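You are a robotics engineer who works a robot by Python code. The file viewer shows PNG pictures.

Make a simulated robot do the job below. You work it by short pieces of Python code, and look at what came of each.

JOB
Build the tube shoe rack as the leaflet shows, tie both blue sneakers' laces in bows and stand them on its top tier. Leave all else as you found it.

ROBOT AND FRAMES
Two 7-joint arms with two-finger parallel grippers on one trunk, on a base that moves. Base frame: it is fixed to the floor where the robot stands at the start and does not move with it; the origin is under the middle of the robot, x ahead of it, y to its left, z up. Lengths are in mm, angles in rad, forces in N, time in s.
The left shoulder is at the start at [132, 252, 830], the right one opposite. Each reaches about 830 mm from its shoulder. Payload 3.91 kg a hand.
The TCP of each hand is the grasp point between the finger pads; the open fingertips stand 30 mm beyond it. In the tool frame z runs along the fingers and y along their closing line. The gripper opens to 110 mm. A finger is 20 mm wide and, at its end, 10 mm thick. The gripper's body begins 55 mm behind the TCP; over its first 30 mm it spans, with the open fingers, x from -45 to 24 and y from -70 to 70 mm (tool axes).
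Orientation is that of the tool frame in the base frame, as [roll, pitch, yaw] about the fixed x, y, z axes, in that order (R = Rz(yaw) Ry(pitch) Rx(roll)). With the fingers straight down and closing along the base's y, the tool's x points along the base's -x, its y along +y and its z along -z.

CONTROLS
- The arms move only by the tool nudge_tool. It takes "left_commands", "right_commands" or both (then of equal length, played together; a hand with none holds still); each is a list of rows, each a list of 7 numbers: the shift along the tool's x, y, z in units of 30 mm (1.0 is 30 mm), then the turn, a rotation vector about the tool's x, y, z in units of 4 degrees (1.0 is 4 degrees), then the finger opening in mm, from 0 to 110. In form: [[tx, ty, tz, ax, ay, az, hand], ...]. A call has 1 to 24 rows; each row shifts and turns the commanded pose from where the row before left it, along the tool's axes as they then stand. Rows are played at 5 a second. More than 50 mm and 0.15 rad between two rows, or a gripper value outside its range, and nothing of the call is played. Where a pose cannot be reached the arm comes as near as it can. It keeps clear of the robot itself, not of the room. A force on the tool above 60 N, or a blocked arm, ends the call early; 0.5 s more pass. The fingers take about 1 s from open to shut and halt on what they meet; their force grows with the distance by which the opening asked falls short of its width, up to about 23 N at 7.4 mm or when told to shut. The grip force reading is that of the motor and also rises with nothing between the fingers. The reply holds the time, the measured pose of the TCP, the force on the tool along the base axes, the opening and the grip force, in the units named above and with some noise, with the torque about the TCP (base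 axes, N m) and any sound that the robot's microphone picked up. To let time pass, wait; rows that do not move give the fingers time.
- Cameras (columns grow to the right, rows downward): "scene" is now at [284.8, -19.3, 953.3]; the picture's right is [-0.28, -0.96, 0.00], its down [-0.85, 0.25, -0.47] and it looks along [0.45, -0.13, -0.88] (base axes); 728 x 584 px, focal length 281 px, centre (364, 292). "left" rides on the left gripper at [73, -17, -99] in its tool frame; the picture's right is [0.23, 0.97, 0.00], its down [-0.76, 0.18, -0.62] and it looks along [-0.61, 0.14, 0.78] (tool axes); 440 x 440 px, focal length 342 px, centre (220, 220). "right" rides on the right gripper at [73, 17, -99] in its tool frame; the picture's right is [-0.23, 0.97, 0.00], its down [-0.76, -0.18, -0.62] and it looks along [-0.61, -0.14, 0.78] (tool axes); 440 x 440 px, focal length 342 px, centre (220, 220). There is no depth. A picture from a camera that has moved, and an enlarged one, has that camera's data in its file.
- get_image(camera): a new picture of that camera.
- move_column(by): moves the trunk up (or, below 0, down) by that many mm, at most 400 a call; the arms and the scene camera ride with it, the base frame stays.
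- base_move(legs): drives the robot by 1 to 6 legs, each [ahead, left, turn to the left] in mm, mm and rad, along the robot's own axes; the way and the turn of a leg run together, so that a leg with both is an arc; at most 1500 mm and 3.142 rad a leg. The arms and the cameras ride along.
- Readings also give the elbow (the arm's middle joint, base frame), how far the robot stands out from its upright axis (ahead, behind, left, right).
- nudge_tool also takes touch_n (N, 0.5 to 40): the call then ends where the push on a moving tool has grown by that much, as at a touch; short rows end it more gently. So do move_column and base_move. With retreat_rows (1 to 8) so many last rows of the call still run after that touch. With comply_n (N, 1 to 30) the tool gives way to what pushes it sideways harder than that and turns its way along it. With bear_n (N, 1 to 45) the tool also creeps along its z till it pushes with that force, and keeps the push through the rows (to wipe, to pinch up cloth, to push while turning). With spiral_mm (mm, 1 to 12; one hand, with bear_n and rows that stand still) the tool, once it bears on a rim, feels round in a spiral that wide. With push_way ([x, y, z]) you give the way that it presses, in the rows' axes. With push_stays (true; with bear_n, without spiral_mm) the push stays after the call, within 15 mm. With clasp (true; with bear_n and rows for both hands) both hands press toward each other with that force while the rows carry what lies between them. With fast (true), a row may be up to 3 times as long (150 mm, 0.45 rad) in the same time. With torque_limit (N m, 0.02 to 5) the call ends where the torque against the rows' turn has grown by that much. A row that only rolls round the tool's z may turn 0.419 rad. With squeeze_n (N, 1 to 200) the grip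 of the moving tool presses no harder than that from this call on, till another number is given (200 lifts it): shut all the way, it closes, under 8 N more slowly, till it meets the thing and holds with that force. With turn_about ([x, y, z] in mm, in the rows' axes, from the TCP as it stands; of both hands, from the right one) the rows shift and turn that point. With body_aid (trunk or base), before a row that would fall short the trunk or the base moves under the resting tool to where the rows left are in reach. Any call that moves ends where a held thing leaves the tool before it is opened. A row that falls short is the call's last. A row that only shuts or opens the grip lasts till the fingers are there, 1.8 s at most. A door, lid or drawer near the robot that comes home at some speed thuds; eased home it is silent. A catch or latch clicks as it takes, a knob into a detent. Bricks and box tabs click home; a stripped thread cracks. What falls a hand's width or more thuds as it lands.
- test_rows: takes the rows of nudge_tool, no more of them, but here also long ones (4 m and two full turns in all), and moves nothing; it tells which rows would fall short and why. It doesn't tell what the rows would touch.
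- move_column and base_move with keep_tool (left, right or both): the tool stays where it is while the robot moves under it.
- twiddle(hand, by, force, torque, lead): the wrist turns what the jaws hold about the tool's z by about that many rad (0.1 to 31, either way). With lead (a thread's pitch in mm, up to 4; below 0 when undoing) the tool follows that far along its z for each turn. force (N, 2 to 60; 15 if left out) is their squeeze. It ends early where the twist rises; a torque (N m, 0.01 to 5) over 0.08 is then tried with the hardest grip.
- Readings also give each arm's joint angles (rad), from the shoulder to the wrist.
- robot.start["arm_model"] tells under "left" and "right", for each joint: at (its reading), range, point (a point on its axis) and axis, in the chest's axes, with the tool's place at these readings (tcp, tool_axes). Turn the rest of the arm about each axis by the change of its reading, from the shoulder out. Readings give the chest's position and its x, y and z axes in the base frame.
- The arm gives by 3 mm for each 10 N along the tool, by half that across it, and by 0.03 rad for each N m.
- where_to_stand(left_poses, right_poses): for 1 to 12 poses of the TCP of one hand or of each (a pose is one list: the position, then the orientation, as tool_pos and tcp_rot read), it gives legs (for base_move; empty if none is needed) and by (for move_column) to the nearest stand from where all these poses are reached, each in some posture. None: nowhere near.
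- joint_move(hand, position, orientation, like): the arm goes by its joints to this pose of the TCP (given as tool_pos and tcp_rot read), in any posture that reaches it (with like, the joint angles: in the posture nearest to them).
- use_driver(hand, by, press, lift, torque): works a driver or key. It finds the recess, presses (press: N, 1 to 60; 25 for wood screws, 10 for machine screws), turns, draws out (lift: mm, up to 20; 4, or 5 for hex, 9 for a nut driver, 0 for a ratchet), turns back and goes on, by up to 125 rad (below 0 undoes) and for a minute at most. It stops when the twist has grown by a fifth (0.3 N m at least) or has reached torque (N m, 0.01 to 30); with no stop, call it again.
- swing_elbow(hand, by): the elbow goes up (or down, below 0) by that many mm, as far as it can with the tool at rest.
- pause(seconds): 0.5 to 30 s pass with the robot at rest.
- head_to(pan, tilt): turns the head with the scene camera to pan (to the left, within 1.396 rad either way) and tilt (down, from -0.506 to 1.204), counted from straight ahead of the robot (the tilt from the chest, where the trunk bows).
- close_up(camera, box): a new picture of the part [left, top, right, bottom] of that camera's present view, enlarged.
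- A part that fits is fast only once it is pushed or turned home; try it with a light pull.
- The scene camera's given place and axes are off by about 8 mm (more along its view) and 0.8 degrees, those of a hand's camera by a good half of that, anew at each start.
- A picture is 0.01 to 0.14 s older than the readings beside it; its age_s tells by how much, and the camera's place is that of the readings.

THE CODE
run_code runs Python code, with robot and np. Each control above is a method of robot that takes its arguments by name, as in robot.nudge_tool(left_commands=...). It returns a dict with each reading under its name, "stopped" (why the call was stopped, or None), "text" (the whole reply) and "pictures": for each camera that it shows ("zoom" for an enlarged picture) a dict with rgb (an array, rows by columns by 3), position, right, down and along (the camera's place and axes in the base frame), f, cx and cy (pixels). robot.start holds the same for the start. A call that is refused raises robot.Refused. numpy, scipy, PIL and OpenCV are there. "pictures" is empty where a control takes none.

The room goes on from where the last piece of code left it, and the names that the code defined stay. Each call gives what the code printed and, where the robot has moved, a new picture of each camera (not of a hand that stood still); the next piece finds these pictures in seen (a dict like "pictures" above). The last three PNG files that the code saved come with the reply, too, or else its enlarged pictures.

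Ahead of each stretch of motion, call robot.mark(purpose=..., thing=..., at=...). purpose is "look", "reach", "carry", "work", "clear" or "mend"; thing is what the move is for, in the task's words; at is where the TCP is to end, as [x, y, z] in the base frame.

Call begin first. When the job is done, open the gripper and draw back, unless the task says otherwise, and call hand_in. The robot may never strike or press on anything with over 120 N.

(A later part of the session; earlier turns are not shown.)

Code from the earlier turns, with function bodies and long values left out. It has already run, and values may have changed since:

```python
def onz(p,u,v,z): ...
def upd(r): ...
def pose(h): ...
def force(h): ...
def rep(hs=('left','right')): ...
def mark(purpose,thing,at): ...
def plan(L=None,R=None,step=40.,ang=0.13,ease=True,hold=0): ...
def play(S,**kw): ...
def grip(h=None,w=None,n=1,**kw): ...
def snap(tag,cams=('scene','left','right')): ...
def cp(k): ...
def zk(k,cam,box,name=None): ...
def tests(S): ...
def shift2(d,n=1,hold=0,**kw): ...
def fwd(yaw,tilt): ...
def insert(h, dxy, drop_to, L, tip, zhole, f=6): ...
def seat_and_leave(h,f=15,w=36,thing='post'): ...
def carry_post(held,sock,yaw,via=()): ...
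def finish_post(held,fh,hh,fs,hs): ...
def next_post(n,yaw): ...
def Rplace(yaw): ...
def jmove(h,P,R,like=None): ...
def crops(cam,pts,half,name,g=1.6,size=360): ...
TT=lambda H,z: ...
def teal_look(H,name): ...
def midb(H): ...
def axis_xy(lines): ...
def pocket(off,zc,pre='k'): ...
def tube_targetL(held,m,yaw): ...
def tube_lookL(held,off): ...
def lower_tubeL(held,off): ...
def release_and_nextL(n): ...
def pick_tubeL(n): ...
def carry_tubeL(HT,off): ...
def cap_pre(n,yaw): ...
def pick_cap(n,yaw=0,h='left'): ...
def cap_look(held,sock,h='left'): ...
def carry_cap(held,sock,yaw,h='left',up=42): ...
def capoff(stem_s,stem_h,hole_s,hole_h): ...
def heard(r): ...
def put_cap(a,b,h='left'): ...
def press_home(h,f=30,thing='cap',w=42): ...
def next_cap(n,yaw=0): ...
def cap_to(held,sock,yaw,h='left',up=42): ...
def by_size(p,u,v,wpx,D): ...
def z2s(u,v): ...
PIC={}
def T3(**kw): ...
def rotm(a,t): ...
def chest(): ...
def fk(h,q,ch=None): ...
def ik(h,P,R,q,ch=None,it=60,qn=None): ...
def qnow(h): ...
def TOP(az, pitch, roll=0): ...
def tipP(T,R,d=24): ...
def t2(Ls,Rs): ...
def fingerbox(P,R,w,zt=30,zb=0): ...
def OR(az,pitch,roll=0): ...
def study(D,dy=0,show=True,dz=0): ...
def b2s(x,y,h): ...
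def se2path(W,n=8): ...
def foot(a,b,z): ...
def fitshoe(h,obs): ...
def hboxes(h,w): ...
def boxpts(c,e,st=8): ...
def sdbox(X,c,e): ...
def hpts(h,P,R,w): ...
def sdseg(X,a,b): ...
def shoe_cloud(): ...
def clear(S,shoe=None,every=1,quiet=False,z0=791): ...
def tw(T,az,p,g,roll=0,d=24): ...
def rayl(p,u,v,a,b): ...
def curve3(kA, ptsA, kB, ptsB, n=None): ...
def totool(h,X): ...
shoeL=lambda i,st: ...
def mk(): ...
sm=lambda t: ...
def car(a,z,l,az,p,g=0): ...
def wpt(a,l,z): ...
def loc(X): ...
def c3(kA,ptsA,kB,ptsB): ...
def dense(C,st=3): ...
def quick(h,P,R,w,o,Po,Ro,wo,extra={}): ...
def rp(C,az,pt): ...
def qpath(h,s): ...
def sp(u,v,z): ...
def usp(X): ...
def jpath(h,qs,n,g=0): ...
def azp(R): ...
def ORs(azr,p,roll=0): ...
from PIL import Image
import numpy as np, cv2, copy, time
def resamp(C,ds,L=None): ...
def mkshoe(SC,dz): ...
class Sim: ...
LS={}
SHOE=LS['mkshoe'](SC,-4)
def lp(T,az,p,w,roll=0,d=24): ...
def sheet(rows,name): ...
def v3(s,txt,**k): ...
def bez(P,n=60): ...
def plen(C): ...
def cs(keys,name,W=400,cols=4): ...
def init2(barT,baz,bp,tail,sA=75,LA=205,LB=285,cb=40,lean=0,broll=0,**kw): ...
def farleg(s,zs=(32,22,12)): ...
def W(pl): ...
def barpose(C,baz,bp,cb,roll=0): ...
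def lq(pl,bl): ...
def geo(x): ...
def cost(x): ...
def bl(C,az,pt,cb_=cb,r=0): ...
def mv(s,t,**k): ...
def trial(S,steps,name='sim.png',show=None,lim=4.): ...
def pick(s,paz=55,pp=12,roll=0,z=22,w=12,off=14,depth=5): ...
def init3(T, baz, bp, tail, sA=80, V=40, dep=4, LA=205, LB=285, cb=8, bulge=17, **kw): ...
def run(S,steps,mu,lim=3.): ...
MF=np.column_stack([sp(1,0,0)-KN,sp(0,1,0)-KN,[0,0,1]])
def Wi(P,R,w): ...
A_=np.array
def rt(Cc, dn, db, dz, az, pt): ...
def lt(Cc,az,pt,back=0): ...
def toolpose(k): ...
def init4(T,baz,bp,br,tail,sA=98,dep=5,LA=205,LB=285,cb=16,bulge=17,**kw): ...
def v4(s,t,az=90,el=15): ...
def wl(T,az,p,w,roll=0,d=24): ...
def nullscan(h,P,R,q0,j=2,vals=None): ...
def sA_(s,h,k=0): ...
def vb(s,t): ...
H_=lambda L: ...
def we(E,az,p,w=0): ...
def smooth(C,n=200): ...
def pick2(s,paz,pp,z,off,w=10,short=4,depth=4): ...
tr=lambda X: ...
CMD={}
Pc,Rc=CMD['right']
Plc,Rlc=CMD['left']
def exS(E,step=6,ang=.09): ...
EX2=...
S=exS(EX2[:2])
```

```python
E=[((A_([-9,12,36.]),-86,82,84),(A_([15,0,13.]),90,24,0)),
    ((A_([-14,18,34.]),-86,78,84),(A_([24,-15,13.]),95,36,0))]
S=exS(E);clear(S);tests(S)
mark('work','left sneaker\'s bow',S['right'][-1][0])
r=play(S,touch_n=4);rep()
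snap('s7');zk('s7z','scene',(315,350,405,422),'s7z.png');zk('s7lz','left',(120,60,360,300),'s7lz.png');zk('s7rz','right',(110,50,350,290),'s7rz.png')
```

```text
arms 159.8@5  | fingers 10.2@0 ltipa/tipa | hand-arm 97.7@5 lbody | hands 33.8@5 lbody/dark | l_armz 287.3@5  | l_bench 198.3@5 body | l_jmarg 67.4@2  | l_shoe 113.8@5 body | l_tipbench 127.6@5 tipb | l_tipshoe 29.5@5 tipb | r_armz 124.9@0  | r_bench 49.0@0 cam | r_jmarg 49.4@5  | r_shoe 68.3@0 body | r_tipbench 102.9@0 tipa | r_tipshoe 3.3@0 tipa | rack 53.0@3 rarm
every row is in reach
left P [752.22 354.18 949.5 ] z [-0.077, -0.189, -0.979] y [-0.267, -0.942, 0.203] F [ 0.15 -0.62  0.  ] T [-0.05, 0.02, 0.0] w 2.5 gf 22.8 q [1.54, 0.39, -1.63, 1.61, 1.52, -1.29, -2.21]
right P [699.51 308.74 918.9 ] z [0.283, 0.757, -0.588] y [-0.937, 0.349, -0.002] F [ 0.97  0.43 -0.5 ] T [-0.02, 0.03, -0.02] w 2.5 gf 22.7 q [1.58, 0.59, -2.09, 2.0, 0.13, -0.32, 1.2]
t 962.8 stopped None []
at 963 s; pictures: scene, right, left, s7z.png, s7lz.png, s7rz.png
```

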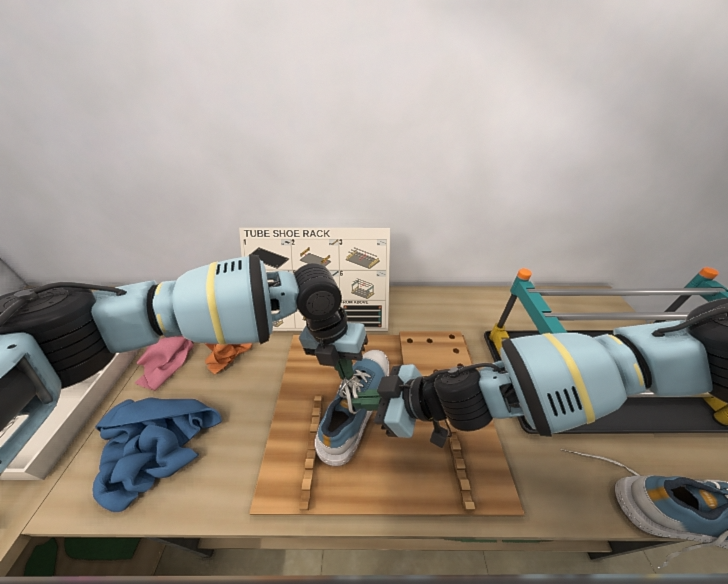

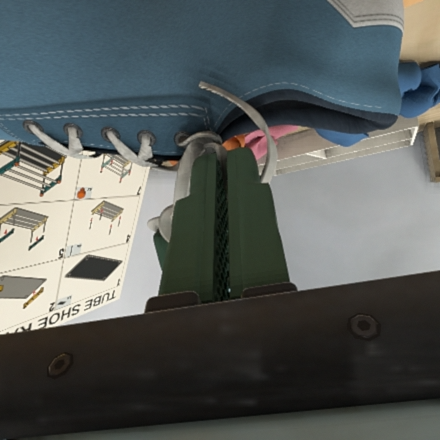

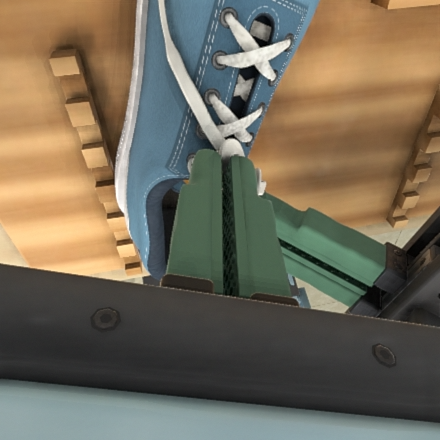

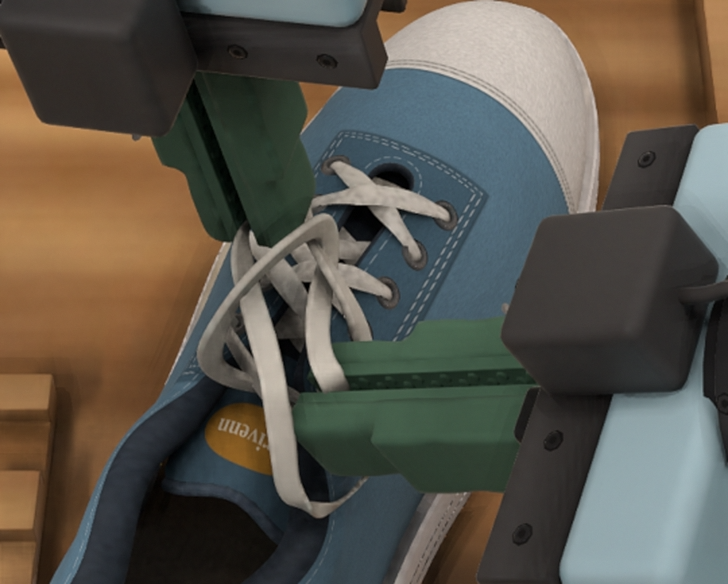

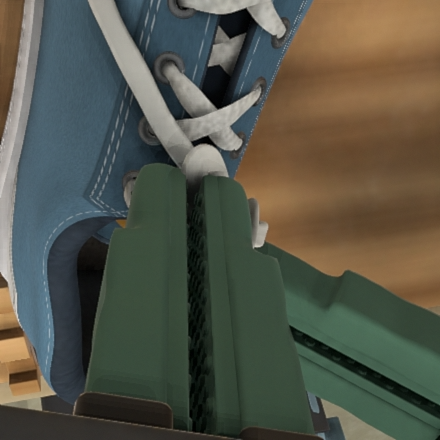

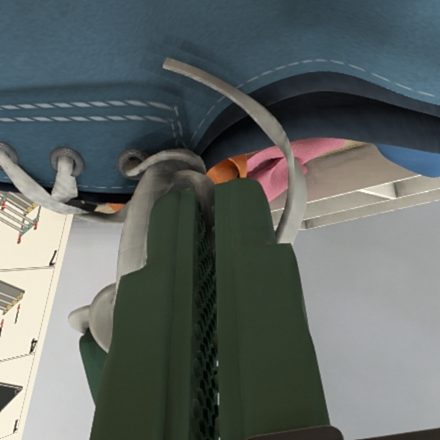

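```python
E=[((A_([-32,15,24.]),-86,76,48),(A_([46,-17,12.]),78,38,18)),
   ((A_([-44,5,14.]),-88,78,10),(A_([66,-8,9.]),45,42,52)),
   ((A_([-52,0,9.]),-90,80,0),(A_([84,-2,7.]),18,46,78))]
S=exS(E,step=7,ang=.12);clear(S);print(len(S['left']))
for h in S: print(qpath(h,S[h])[0][::4].round(2), qpath(h,S[h])[1][3].round())
print(A_([-1,0,0])@lp((0,0,0),18,46,0,78)[1])
S=exS(E[:1],step=7,ang=.12);tests(S)
mark('work','left sneaker\'s bow',S['right'][-1][0])
r=play(S,touch_n=3);rep()
snap('s8');zk('s8z','scene',(310,350,410,430),'s8z.png');zk('s8rz','right',(110,30,370,290),'s8rz.png')
```

```text
arms 152.6@22  | fingers 27.7@0 rtipb/tipa | hand-arm 105.7@0 lbody | hands 39.5@0 rdark/body | l_armz 263.8@22  | l_bench 184.5@22 body | l_jmarg 71.7@22  | l_shoe 96.5@22 body | l_tipbench 103.4@22 tipb | l_tipshoe 19.0@14 tipb | r_armz 122.3@22  | r_bench 92.7@0 cam | r_jmarg 14.9@22  | r_shoe 70.3@21 cam | r_tipbench 95.5@18 tipb | r_tipshoe 9.4@0 tipb | rack 68.7@0 rarm
23
[[ 1.54  0.4  -1.63  1.61  1.52 -1.28 -2.13]
 [ 1.51  0.44 -1.62  1.6   1.53 -1.27 -1.75]
 [ 1.5   0.45 -1.62  1.61  1.51 -1.26 -1.44]
 [ 1.5   0.46 -1.62  1.62  1.5  -1.27 -1.16]
 [ 1.5   0.47 -1.63  1.62  1.49 -1.28 -0.98]
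 [ 1.5   0.47 -1.64  1.63  1.47 -1.29 -0.91]] [ 627.  693. 1171.]
[[ 1.53  0.61 -2.05  2.03  0.13 -0.41  1.24]
 [ 1.36  0.65 -1.9   2.13  0.12 -0.69  1.44]
 [ 1.16  0.64 -1.73  2.2   0.03 -1.    1.75]
 [ 1.    0.56 -1.59  2.21 -0.02 -1.31  2.06]
 [ 0.87  0.46 -1.46  2.19 -0.07 -1.57  2.34]
 [ 0.75  0.35 -1.35  2.14 -0.15 -1.77  2.6 ]] [501.  -4. 971.]
[0.88 0.42 0.21]
every row is in reach
left P [756.52 373.33 940.6 ] z [-0.082, -0.226, -0.971] y [0.352, -0.918, 0.184] F [ 0.06 -0.58 -0.2 ] T [0.03, 0.02, 0.01] w 2.5 gf 23.1 q [1.49, 0.45, -1.6, 1.61, 1.51, -1.27, -1.65]
right P [683.  295.1 920.1] z [0.481, 0.623, -0.617] y [-0.634, 0.733, 0.246] F [ 0.76 -0.02 -0.2 ] T [0.0, 0.03, -0.01] w 2.7 gf 23.3 q [1.34, 0.67, -1.87, 2.16, 0.13, -0.75, 1.5]
t 964.6 stopped None []
at 965 s; pictures: scene, right, left, s8z.png, s8rz.png
```

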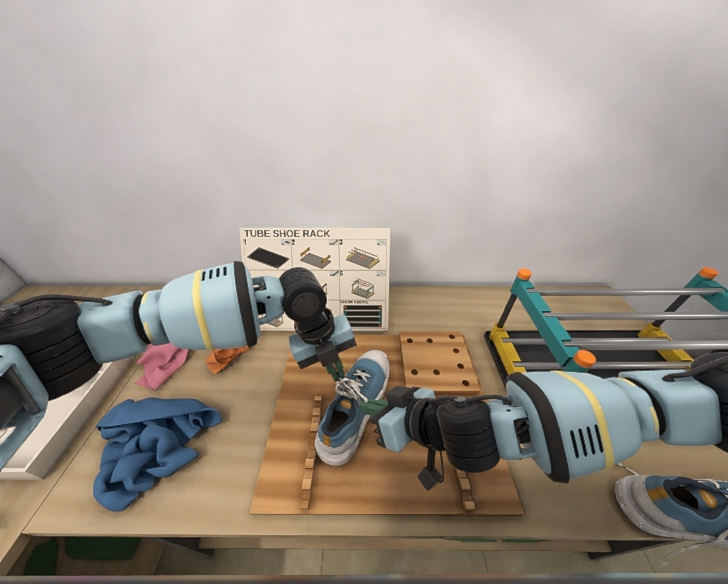

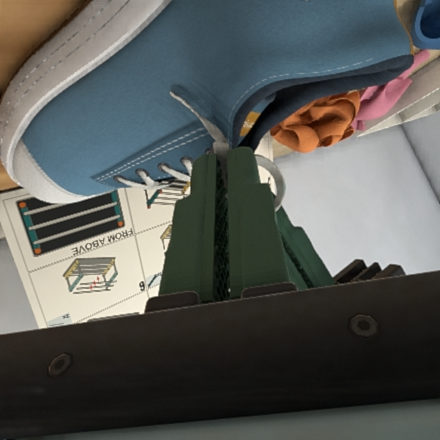

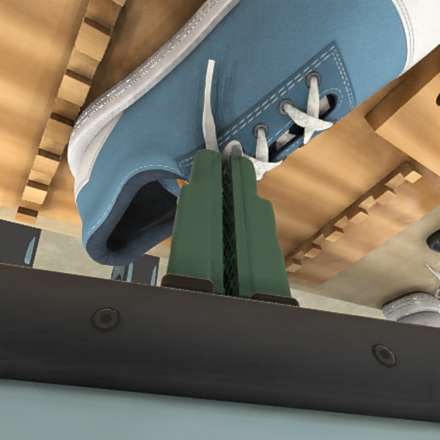

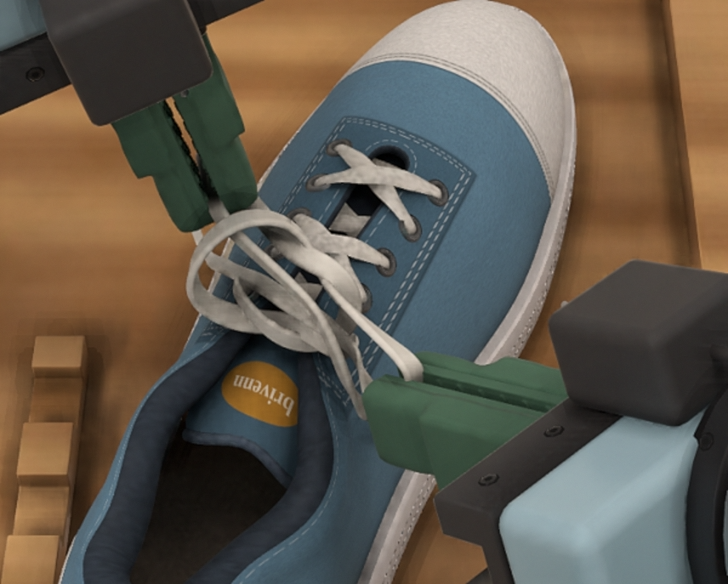

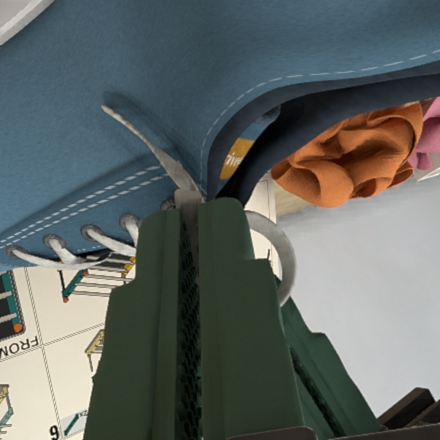

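```python
S=exS(E[1:2],step=7,ang=.12);tests(S)
mark('work','left sneaker\'s bow',S['right'][-1][0])
r=play(S,touch_n=3);rep()
snap('s9');zk('s9z','scene',(305,350,415,438),'s9z.png');zk('s9rz','right',(110,0,370,260),'s9rz.png')
```

```text
every row is in reach
left P [753.3  386.92 930.4 ] z [-0.082, -0.189, -0.979] y [0.83, -0.556, 0.038] F [-1.06  0.82  0.4 ] T [0.0, 0.01, 0.0] w 2.5 gf 23.4 q [1.49, 0.47, -1.61, 1.62, 1.48, -1.28, -1.02]
right P [675.82 281.89 917.5 ] z [0.699, 0.244, -0.672] y [0.299, 0.755, 0.584] F [0.04 0.09 1.2 ] T [0.03, -0.0, 0.0] w 2.7 gf 22.8 q [0.93, 0.52, -1.51, 2.21, -0.01, -1.45, 2.19]
t 967.7 stopped None []
at 968 s; pictures: scene, right, left, s9z.png, s9rz.png
```

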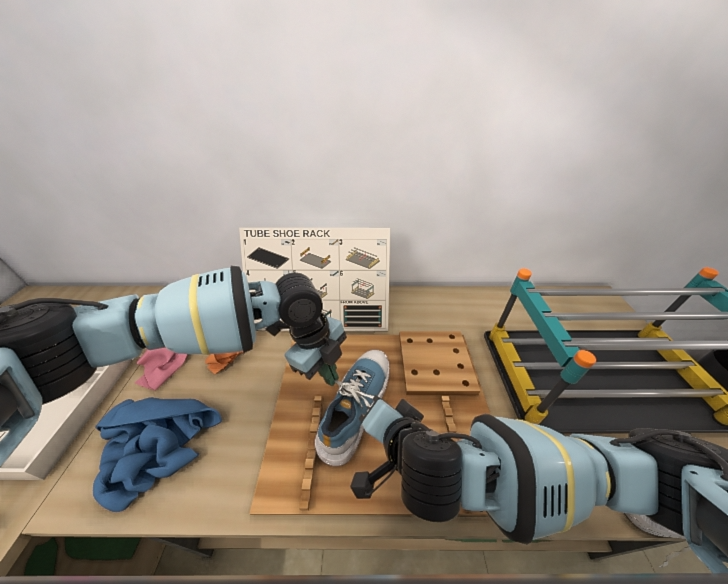

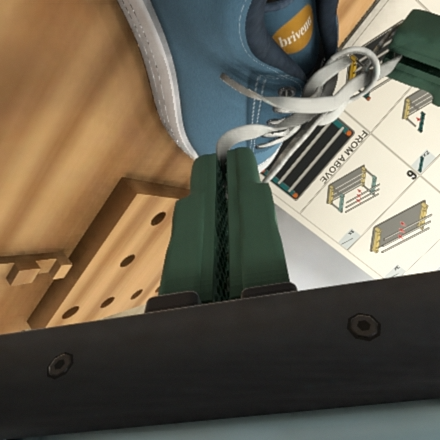

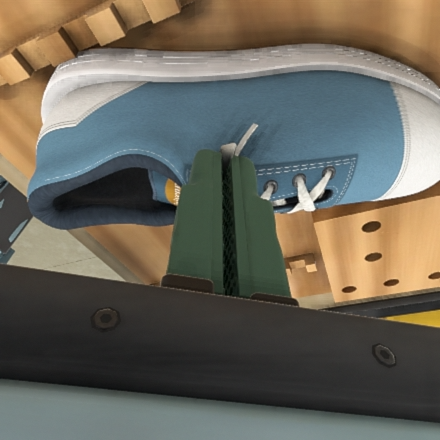

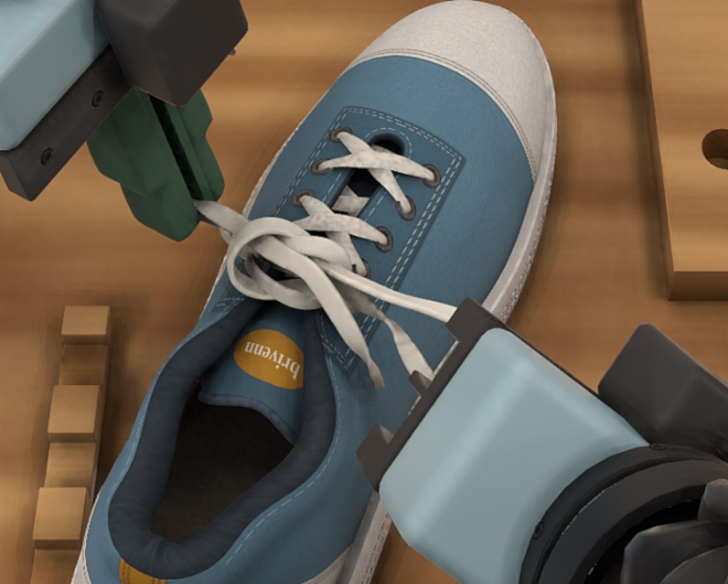

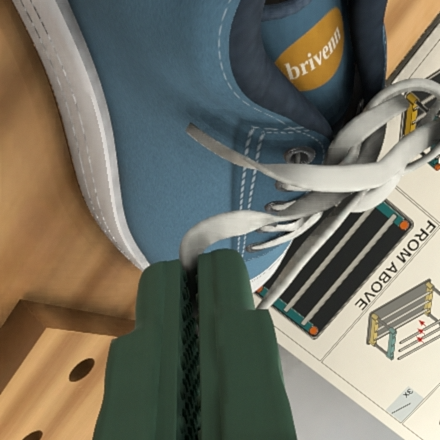

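```python
def onshoe(k,u,v,off=2):
    p_=cp(k);d=A_(p_['along'])+A_(p_['right'])*(u-p_['cx'])/p_['f']+A_(p_['down'])*(v-p_['cy'])/p_['f'];d/=np.linalg.norm(d)
    o,h,D,_=SHOE
    for t in np.arange(60,900,1.):
        X=usp(A_(p_['position'])+d*t);g=(X-o)/h
        if (g>=0).all() and (g<A_(D.shape)-1).all() and LS['ndi'].map_coordinates(D,g[:,None],order=1)[0]<off: return X.round(1)
print('B tail end if on shoe',onshoe('s9l',257,126),'before',onshoe('s8l',212,60))
print('A tail end',usp(T3(s9z=(380,386),s9rz=(189,128))[0]))
zk('s9lz','left',(170,90,310,230),'s9lz.png');zk('s9r2','right',(270,0,440,170),'s9r2.png')
```

```text
B tail end if on shoe [-37.   24.5 -34.8] before [-42.6  26.1 -53.1]
A tail end [ 29.9  -0.  -39.3]
at 968 s; pictures: s9lz.png, s9r2.png
```

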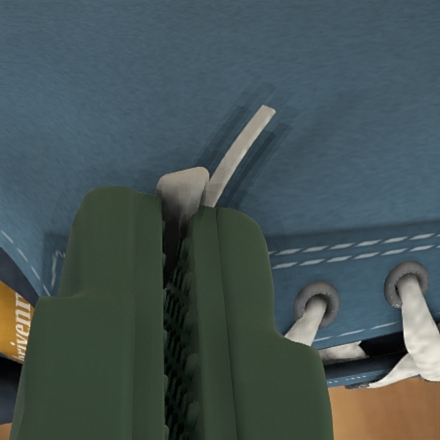

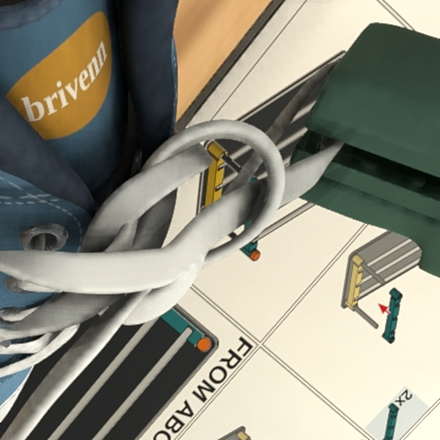

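```python
S=exS([((A_([-48,2,9.]),-90,80,0),(A_([86,-2,7.]),22,46,74))],step=5,ang=.12);tests(S)
mark('work','left sneaker\'s bow',S['right'][-1][0])
r=play(S,touch_n=3)
r=robot.pause(seconds=.6);upd(r);rep()
snap('t0');zk('t0z','scene',(305,350,415,438),'t0z.png');zk('t0rz','right',(190,0,410,220),'t0rz.png')
```

```text
every row is in reach
STOPPED: stopped in row 7 (right hand): the force on the tool changed by as much as was asked; the commanded pose now lies on the row's line, as far along as the tool got
left P [751.75 389.29 924.9 ] z [-0.079, -0.164, -0.983] y [0.896, -0.445, 0.003] F [-0.63  0.07 -0.8 ] T [0.0, -0.02, 0.01] w 2.5 gf 22.6 q [1.48, 0.46, -1.62, 1.62, 1.46, -1.3, -0.88]
right P [672.88 269.26 918.  ] z [0.699, -0.017, -0.715] y [0.691, 0.276, 0.668] F [0.16 0.59 0.5 ] T [0.01, 0.02, 0.04] w 2.7 gf 22.8 q [0.74, 0.36, -1.32, 2.16, -0.13, -1.78, 2.6]
t 970.6 stopped None []
at 971 s; pictures: scene, right, left, t0z.png, t0rz.png
```

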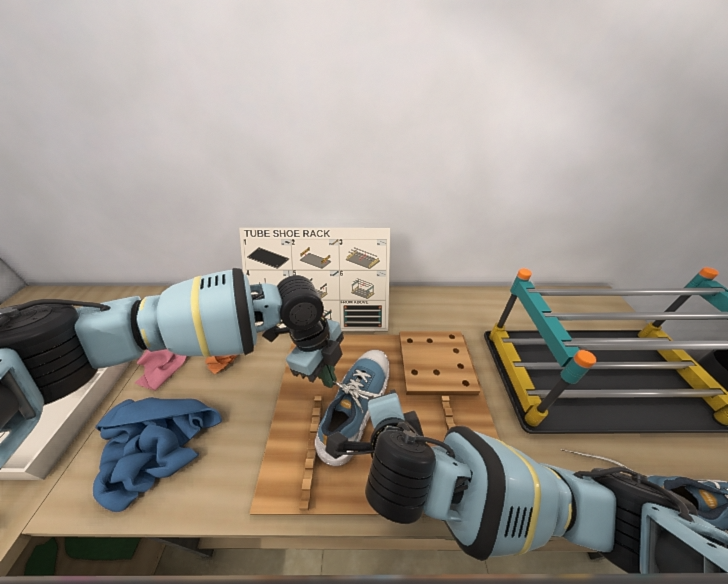

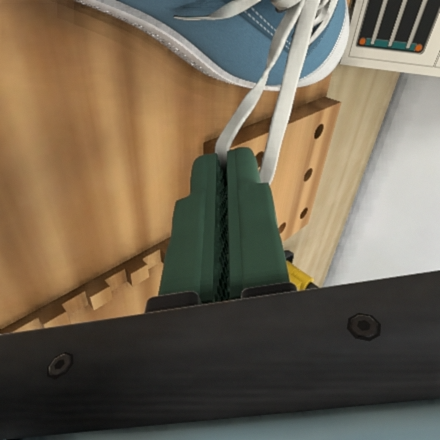

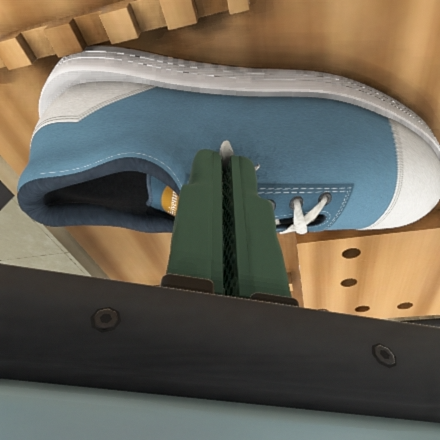

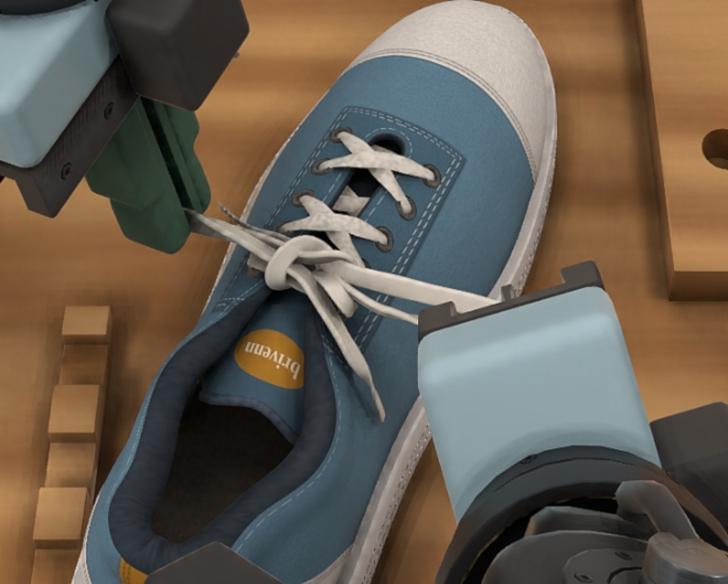

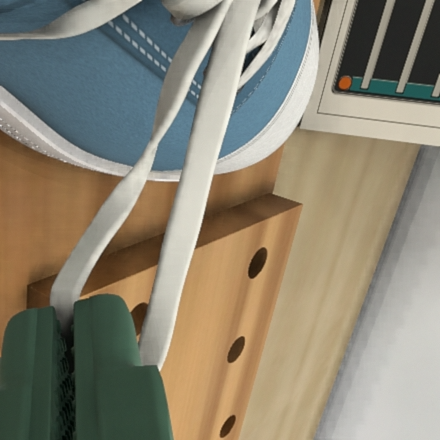

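```python
CMD={}
U=MF[:,0]
r=shift2({'left':-U*13+[0,0,-2],'right':U*11+[0,0,-1]},n=6,touch_n=8)
r=robot.pause(seconds=.6);upd(r);rep()
print(usp(pose('left')[0]+24*pose('left')[1][:,2]),usp(pose('right')[0]+24*pose('right')[1][:,2]))
snap('t1');zk('t1z','scene',(315,362,395,426),'t1z.png')
```

```text
STOPPED: stopped in row 5 (right hand): the force on the tool changed by as much as was asked; the commanded pose now lies on the row's line, as far along as the tool got
left P [755.37 393.56 925.9 ] z [-0.078, -0.16, -0.984] y [0.893, -0.451, 0.003] F [-0.12 -0.5   0.2 ] T [-0.06, -0.01, 0.01] w 2.5 gf 23.1 q [1.48, 0.47, -1.62, 1.62, 1.46, -1.3, -0.89]
right P [671.95 267.49 918.5 ] z [0.701, -0.022, -0.713] y [0.69, 0.277, 0.669] F [ 0.49  0.11 -0.6 ] T [0.03, 0.02, 0.02] w 2.7 gf 23.1 q [0.73, 0.36, -1.31, 2.16, -0.14, -1.78, 2.59]
t 972.8 stopped None []
[-51.4   1.9   9.3] [87.3 -2.4  8.4]
at 973 s; pictures: scene, left, t1z.png
```

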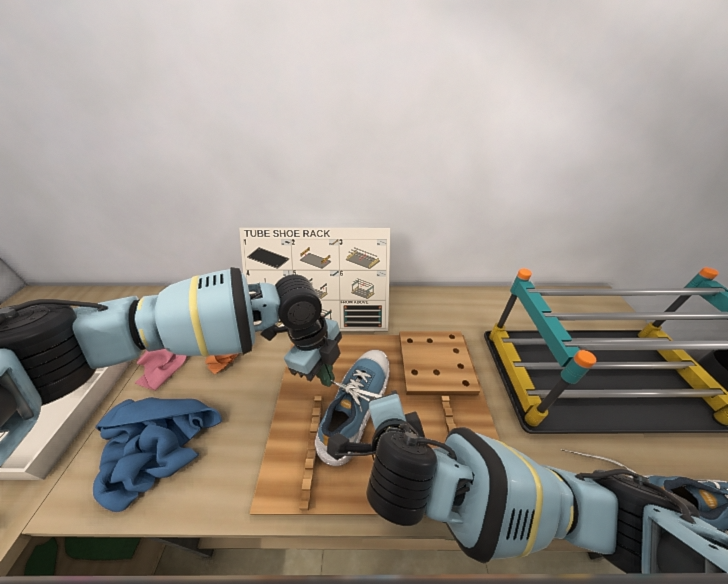

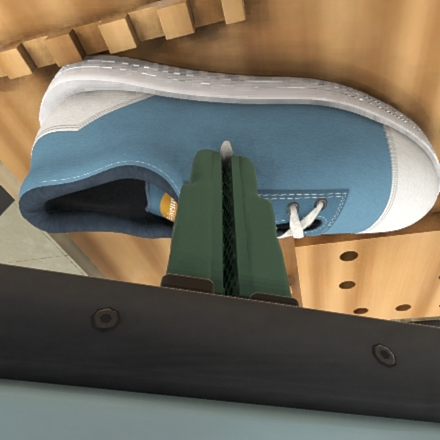

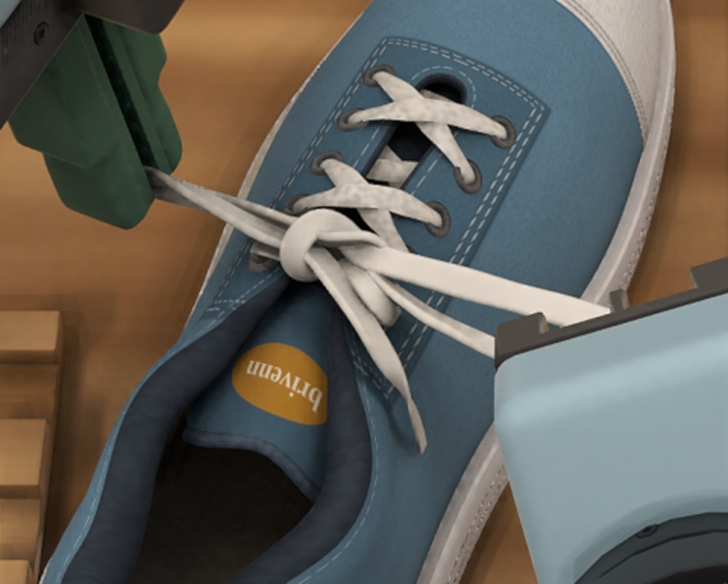

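```python
zk('t1z2','scene',(326,372,370,407),'t1z2.png');zk('t1rz','right',(230,0,370,140),'t1rz.png');zk('t1lz','left',(190,110,310,230),'t1lz.png')
```

```text
at 973 s; pictures: t1z2.png, t1rz.png, t1lz.png
```

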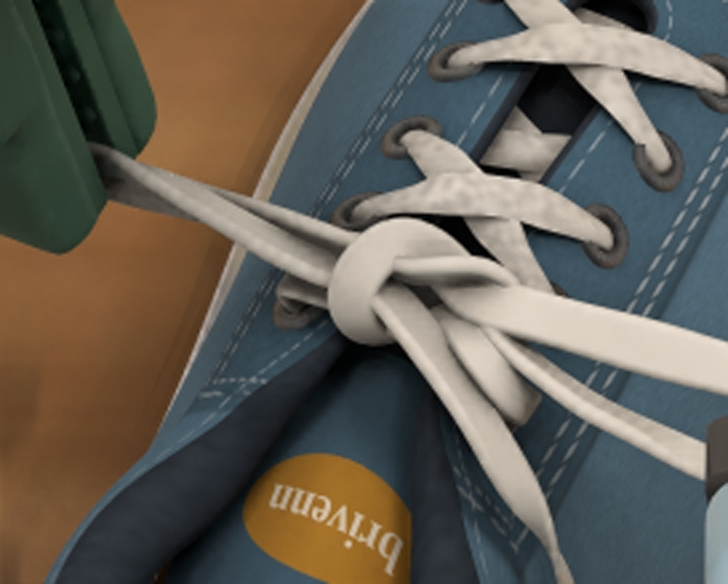

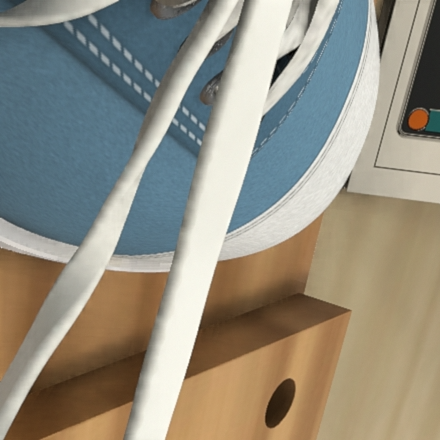

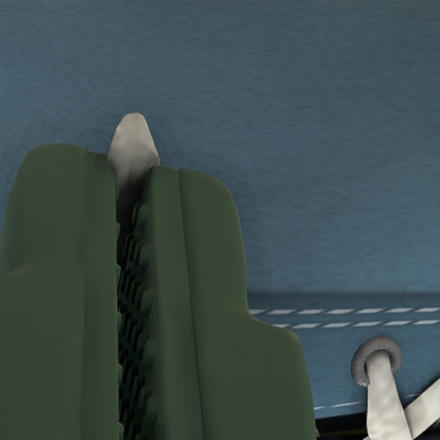

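```python
CMD={}
mark('work','left sneaker\'s bow',pose('right')[0]+U*6)
r=shift2({'left':-U*6,'right':U*5},n=5,hold=2,touch_n=16)
print(force('left')@MF,force('right')@MF,usp(pose('left')[0]+24*pose('left')[1][:,2]),usp(pose('right')[0]+24*pose('right')[1][:,2]))
snap('t2');zk('t2z','scene',(326,372,370,407),'t2z.png')
```

```text
[9.68 0.82 0.3 ] [-10.9   -0.25   0.  ] [-51.9   0.7   8.9] [89.8 -2.3  8.3]
at 974 s; pictures: scene, right, t2z.png
```

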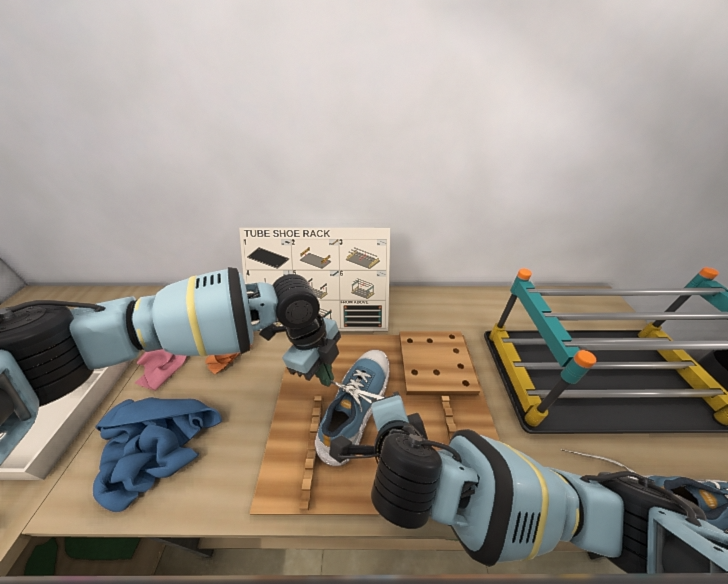

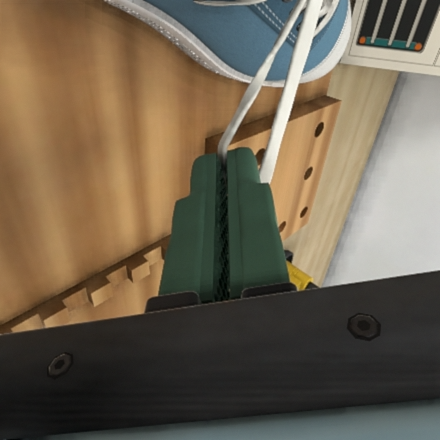

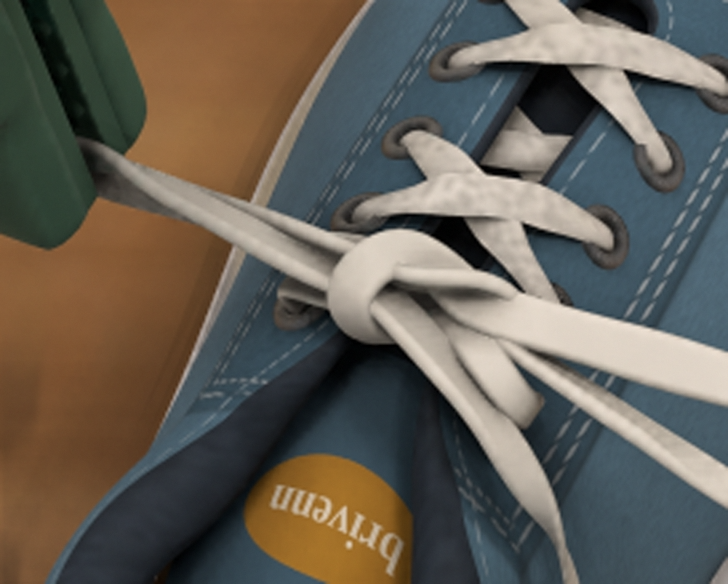

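```python
r=shift2({'left':-U*4,'right':U*4},n=4,hold=2,touch_n=14)
print(force('left')@MF,force('right')@MF,usp(pose('left')[0]+24*pose('left')[1][:,2]),usp(pose('right')[0]+24*pose('right')[1][:,2]))
zk('t3z','scene',(326,372,370,407),'t3z.png')
mark('clear','left sneaker\'s bow',pose('right')[0]+[0,0,60])
r=shift2({'left':U*11,'right':-U*11},n=3)
print(force('left')@MF,force('right')@MF)
Pl,Rl=CMD['left'];Pr,Rr=CMD['right']
r=play({'left':[(Pl,Rl,14)]*3,'right':[(Pr,Rr,14)]*3});rep()
snap('t4');zk('t4z','scene',(310,355,400,427),'t4z.png')
```

```text
[16.4   0.17  0.7 ] [-17.48  -1.1   -1.  ] [-55.1   1.7   9.2] [91.4 -3.9  7.8]
[-0.7  -0.02  0.9 ] [ 0.72 -0.88 -0.3 ]
Traceback (most recent call last):
  File "code306", line 8, in <module>
    Pl,Rl=CMD['left'];Pr,Rr=CMD['right']
    ^^^^^
TypeError: cannot unpack non-iterable NoneType object
at 977 s; pictures: scene, right, t3z.png
```

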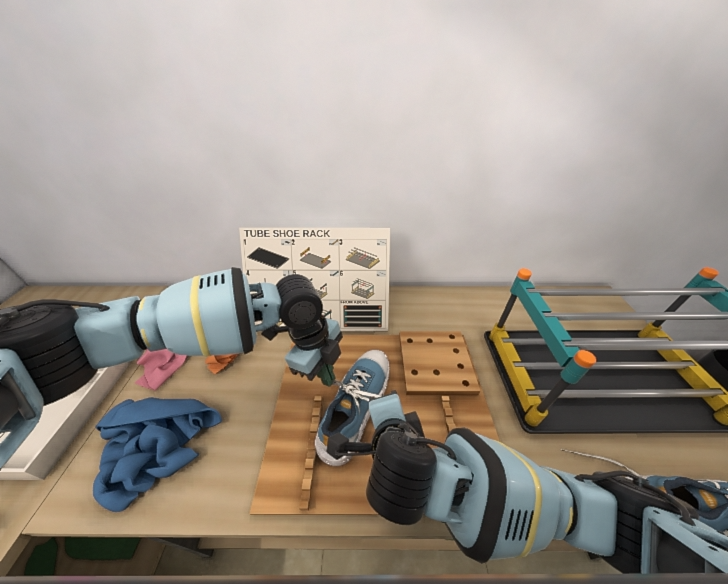

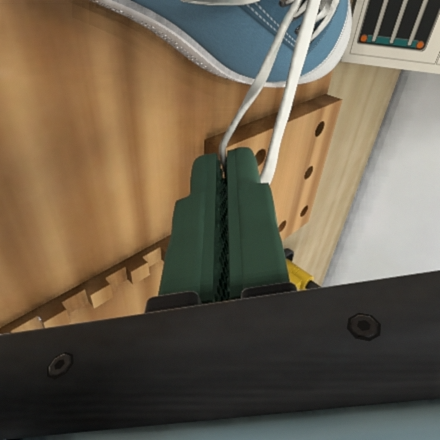

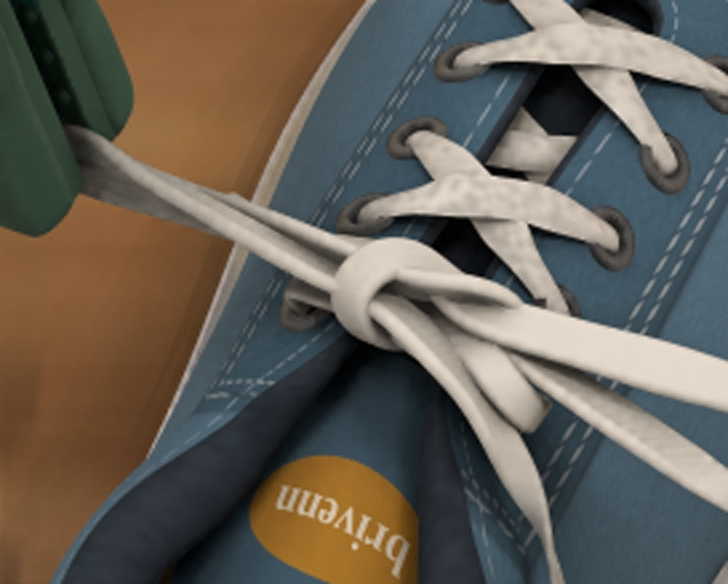

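```python
CMD={}
Pl,Rl=pose('left')
mark('clear','left sneaker\'s bow',Pl+[0,0,40])
grip('left',14)
r=play(plan(L=[(Pl-Rl[:,2]*12-U*4,Rl,14),wl([-62,16,42],-86,72,14)],step=14));rep()
snap('t4');zk('t4z','scene',(310,358,390,422),'t4z.png');zk('t4lz','left',(110,40,330,260),'t4lz.png')
```

```text
left P [773.05 400.18 956.7 ] z [-0.112, -0.288, -0.951] y [0.929, -0.37, 0.002] F [0.03 0.54 0.1 ] T [-0.02, -0.0, 0.01] w 14.6 gf 0.1 q [1.48, 0.52, -1.52, 1.59, 1.58, -1.29, -0.93]
right P [672.74 268.   916.8 ] z [0.701, -0.022, -0.713] y [0.689, 0.276, 0.67] F [-0.41  0.3  -0.1 ] T [-0.02, -0.0, -0.04] w 2.5 gf 22.5 q [0.72, 0.36, -1.31, 2.16, -0.14, -1.77, 2.59]
t 979.3 stopped None []
at 979 s; pictures: scene, left, t4z.png, t4lz.png
```

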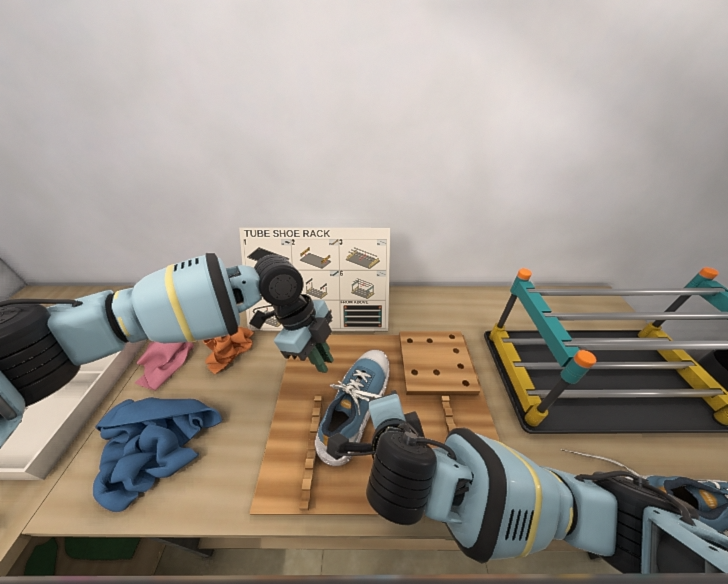

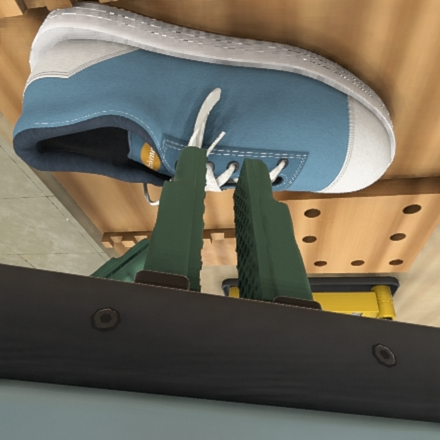

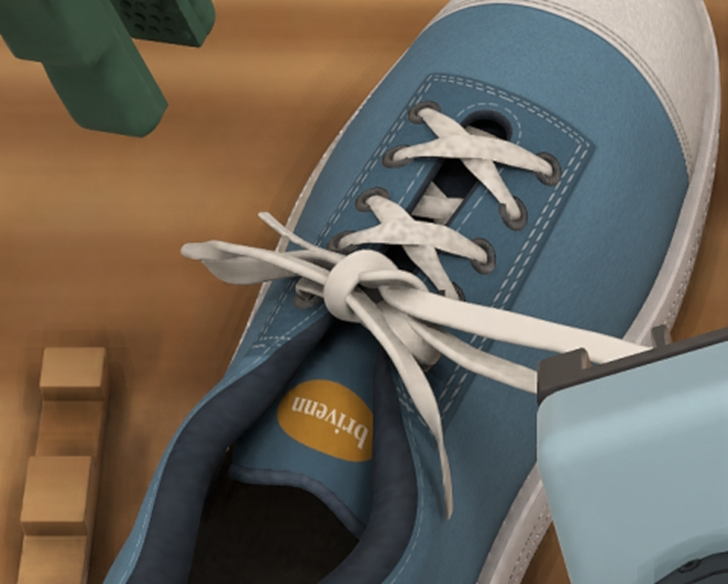

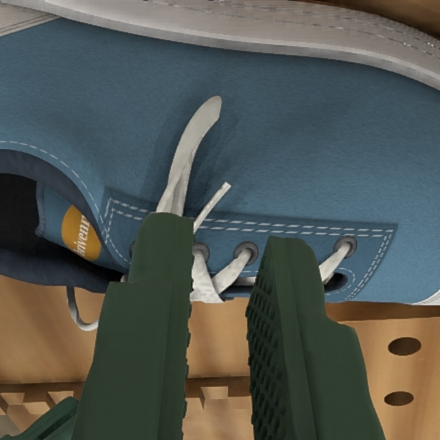

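```python
import time
snap('u0')
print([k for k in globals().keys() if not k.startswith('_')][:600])
```

```text
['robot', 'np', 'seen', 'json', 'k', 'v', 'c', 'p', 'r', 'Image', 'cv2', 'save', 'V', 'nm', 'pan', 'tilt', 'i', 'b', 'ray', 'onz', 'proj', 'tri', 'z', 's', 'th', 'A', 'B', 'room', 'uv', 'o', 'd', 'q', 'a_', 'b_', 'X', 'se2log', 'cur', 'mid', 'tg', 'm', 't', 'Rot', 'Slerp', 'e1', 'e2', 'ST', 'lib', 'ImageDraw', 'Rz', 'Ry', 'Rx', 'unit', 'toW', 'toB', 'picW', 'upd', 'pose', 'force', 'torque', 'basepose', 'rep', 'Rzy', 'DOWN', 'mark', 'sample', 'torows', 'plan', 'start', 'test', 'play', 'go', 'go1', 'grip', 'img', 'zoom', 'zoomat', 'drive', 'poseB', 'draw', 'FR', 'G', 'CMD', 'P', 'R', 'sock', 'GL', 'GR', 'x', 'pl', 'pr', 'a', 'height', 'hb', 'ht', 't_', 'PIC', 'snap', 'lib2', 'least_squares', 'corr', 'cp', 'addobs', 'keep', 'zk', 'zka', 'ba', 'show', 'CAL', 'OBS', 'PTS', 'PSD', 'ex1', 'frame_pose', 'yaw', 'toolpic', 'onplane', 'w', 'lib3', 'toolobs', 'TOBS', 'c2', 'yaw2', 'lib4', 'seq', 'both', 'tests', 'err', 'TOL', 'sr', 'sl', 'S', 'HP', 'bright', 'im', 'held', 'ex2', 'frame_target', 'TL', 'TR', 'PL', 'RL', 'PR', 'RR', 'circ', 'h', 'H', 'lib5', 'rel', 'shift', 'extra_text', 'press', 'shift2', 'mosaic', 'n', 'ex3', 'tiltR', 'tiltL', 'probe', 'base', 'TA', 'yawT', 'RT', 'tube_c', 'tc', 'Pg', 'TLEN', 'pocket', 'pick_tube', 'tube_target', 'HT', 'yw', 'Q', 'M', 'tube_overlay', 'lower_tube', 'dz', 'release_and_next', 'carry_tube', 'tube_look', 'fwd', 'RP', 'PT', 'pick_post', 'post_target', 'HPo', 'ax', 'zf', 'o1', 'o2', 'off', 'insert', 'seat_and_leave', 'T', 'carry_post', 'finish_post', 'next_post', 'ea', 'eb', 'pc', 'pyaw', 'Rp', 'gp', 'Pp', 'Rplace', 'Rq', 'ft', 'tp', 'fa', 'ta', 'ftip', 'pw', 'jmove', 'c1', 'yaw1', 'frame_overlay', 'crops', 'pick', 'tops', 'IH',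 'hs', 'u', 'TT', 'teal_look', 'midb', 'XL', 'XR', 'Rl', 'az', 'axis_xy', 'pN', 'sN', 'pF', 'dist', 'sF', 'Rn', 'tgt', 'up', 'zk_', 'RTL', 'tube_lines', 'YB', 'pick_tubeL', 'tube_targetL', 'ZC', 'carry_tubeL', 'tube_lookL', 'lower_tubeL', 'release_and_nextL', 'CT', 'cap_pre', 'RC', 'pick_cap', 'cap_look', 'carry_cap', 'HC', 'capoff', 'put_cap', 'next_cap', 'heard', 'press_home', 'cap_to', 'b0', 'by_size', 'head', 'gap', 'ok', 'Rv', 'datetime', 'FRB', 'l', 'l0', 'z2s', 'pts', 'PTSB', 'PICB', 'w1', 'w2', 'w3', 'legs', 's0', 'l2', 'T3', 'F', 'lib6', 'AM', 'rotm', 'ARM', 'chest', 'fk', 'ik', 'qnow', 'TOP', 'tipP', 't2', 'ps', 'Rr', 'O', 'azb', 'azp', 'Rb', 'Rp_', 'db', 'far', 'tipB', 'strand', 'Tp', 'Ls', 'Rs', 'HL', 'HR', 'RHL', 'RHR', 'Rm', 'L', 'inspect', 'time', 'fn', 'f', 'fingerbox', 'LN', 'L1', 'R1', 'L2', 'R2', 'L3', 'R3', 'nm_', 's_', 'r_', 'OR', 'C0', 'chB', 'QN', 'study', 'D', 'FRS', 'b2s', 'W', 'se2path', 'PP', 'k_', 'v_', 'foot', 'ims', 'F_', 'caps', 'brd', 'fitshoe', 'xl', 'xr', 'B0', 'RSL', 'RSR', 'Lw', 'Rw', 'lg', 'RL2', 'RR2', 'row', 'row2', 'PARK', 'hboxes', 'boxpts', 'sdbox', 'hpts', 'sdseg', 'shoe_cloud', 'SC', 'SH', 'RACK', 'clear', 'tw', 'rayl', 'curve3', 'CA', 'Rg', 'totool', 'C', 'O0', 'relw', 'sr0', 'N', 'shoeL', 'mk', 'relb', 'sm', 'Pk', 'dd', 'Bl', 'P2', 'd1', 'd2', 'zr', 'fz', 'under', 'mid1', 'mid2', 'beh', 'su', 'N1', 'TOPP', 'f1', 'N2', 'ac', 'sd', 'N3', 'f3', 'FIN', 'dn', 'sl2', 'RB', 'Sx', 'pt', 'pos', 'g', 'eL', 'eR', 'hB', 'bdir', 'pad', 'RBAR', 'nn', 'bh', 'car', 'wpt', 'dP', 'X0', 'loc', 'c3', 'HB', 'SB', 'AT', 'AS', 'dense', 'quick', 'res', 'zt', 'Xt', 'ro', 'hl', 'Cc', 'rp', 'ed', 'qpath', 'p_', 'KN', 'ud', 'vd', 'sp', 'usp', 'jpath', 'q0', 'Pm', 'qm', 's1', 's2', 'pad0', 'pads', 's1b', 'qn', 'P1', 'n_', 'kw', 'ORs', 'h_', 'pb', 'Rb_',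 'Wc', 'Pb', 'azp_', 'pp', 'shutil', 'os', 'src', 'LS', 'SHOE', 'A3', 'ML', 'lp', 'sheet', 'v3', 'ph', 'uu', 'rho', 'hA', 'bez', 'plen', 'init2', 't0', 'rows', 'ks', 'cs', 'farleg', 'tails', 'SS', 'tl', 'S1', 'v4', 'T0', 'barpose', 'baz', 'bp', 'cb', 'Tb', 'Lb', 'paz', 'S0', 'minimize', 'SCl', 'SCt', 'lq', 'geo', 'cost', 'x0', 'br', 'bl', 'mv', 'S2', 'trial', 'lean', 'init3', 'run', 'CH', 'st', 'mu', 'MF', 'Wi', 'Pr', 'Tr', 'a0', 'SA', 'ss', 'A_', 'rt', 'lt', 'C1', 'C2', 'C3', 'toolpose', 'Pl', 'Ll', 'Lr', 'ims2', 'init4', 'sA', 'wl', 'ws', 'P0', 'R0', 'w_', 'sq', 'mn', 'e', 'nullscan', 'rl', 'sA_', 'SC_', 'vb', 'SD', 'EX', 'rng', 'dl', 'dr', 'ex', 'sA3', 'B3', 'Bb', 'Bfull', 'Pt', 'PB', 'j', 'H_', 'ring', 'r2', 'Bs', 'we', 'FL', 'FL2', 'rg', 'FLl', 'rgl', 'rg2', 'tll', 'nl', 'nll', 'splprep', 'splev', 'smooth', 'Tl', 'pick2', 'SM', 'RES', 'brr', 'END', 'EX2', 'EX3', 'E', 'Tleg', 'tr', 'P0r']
at 979 s; pictures: none, as the robot has not moved
```

```python
import inspect
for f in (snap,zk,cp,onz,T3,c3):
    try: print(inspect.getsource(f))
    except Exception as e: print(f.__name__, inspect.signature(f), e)
print({k:(v['rgb'].shape) for k,v in PIC.items() if k.startswith('u0')})
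for k in ('u0s','u0l','u0r'):
    Image.fromarray(PIC[k]['rgb']).save(f'{k}.png')
rep()
```

```text
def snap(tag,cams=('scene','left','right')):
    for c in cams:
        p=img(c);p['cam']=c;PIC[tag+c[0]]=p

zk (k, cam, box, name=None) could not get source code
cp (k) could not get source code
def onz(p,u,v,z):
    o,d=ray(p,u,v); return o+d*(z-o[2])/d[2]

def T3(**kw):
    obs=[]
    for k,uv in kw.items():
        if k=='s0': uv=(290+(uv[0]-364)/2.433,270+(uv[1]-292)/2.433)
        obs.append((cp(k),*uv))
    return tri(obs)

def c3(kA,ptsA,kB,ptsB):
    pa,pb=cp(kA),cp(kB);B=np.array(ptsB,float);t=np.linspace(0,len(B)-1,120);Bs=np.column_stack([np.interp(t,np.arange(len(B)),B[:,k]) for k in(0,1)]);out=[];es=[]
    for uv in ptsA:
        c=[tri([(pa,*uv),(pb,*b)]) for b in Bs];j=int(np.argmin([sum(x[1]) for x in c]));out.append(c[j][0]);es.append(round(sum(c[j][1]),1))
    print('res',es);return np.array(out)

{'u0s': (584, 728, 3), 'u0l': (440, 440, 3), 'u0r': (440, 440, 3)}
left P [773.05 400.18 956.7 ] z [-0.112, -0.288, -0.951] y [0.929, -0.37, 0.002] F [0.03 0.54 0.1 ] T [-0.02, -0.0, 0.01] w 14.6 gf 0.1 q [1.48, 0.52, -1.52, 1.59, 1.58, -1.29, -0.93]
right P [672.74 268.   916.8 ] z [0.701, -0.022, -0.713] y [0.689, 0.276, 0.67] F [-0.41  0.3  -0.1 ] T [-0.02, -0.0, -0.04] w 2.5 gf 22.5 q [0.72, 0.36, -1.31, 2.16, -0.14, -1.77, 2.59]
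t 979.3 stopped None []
at 979 s; pictures: u0s.png, u0l.png, u0r.png
```

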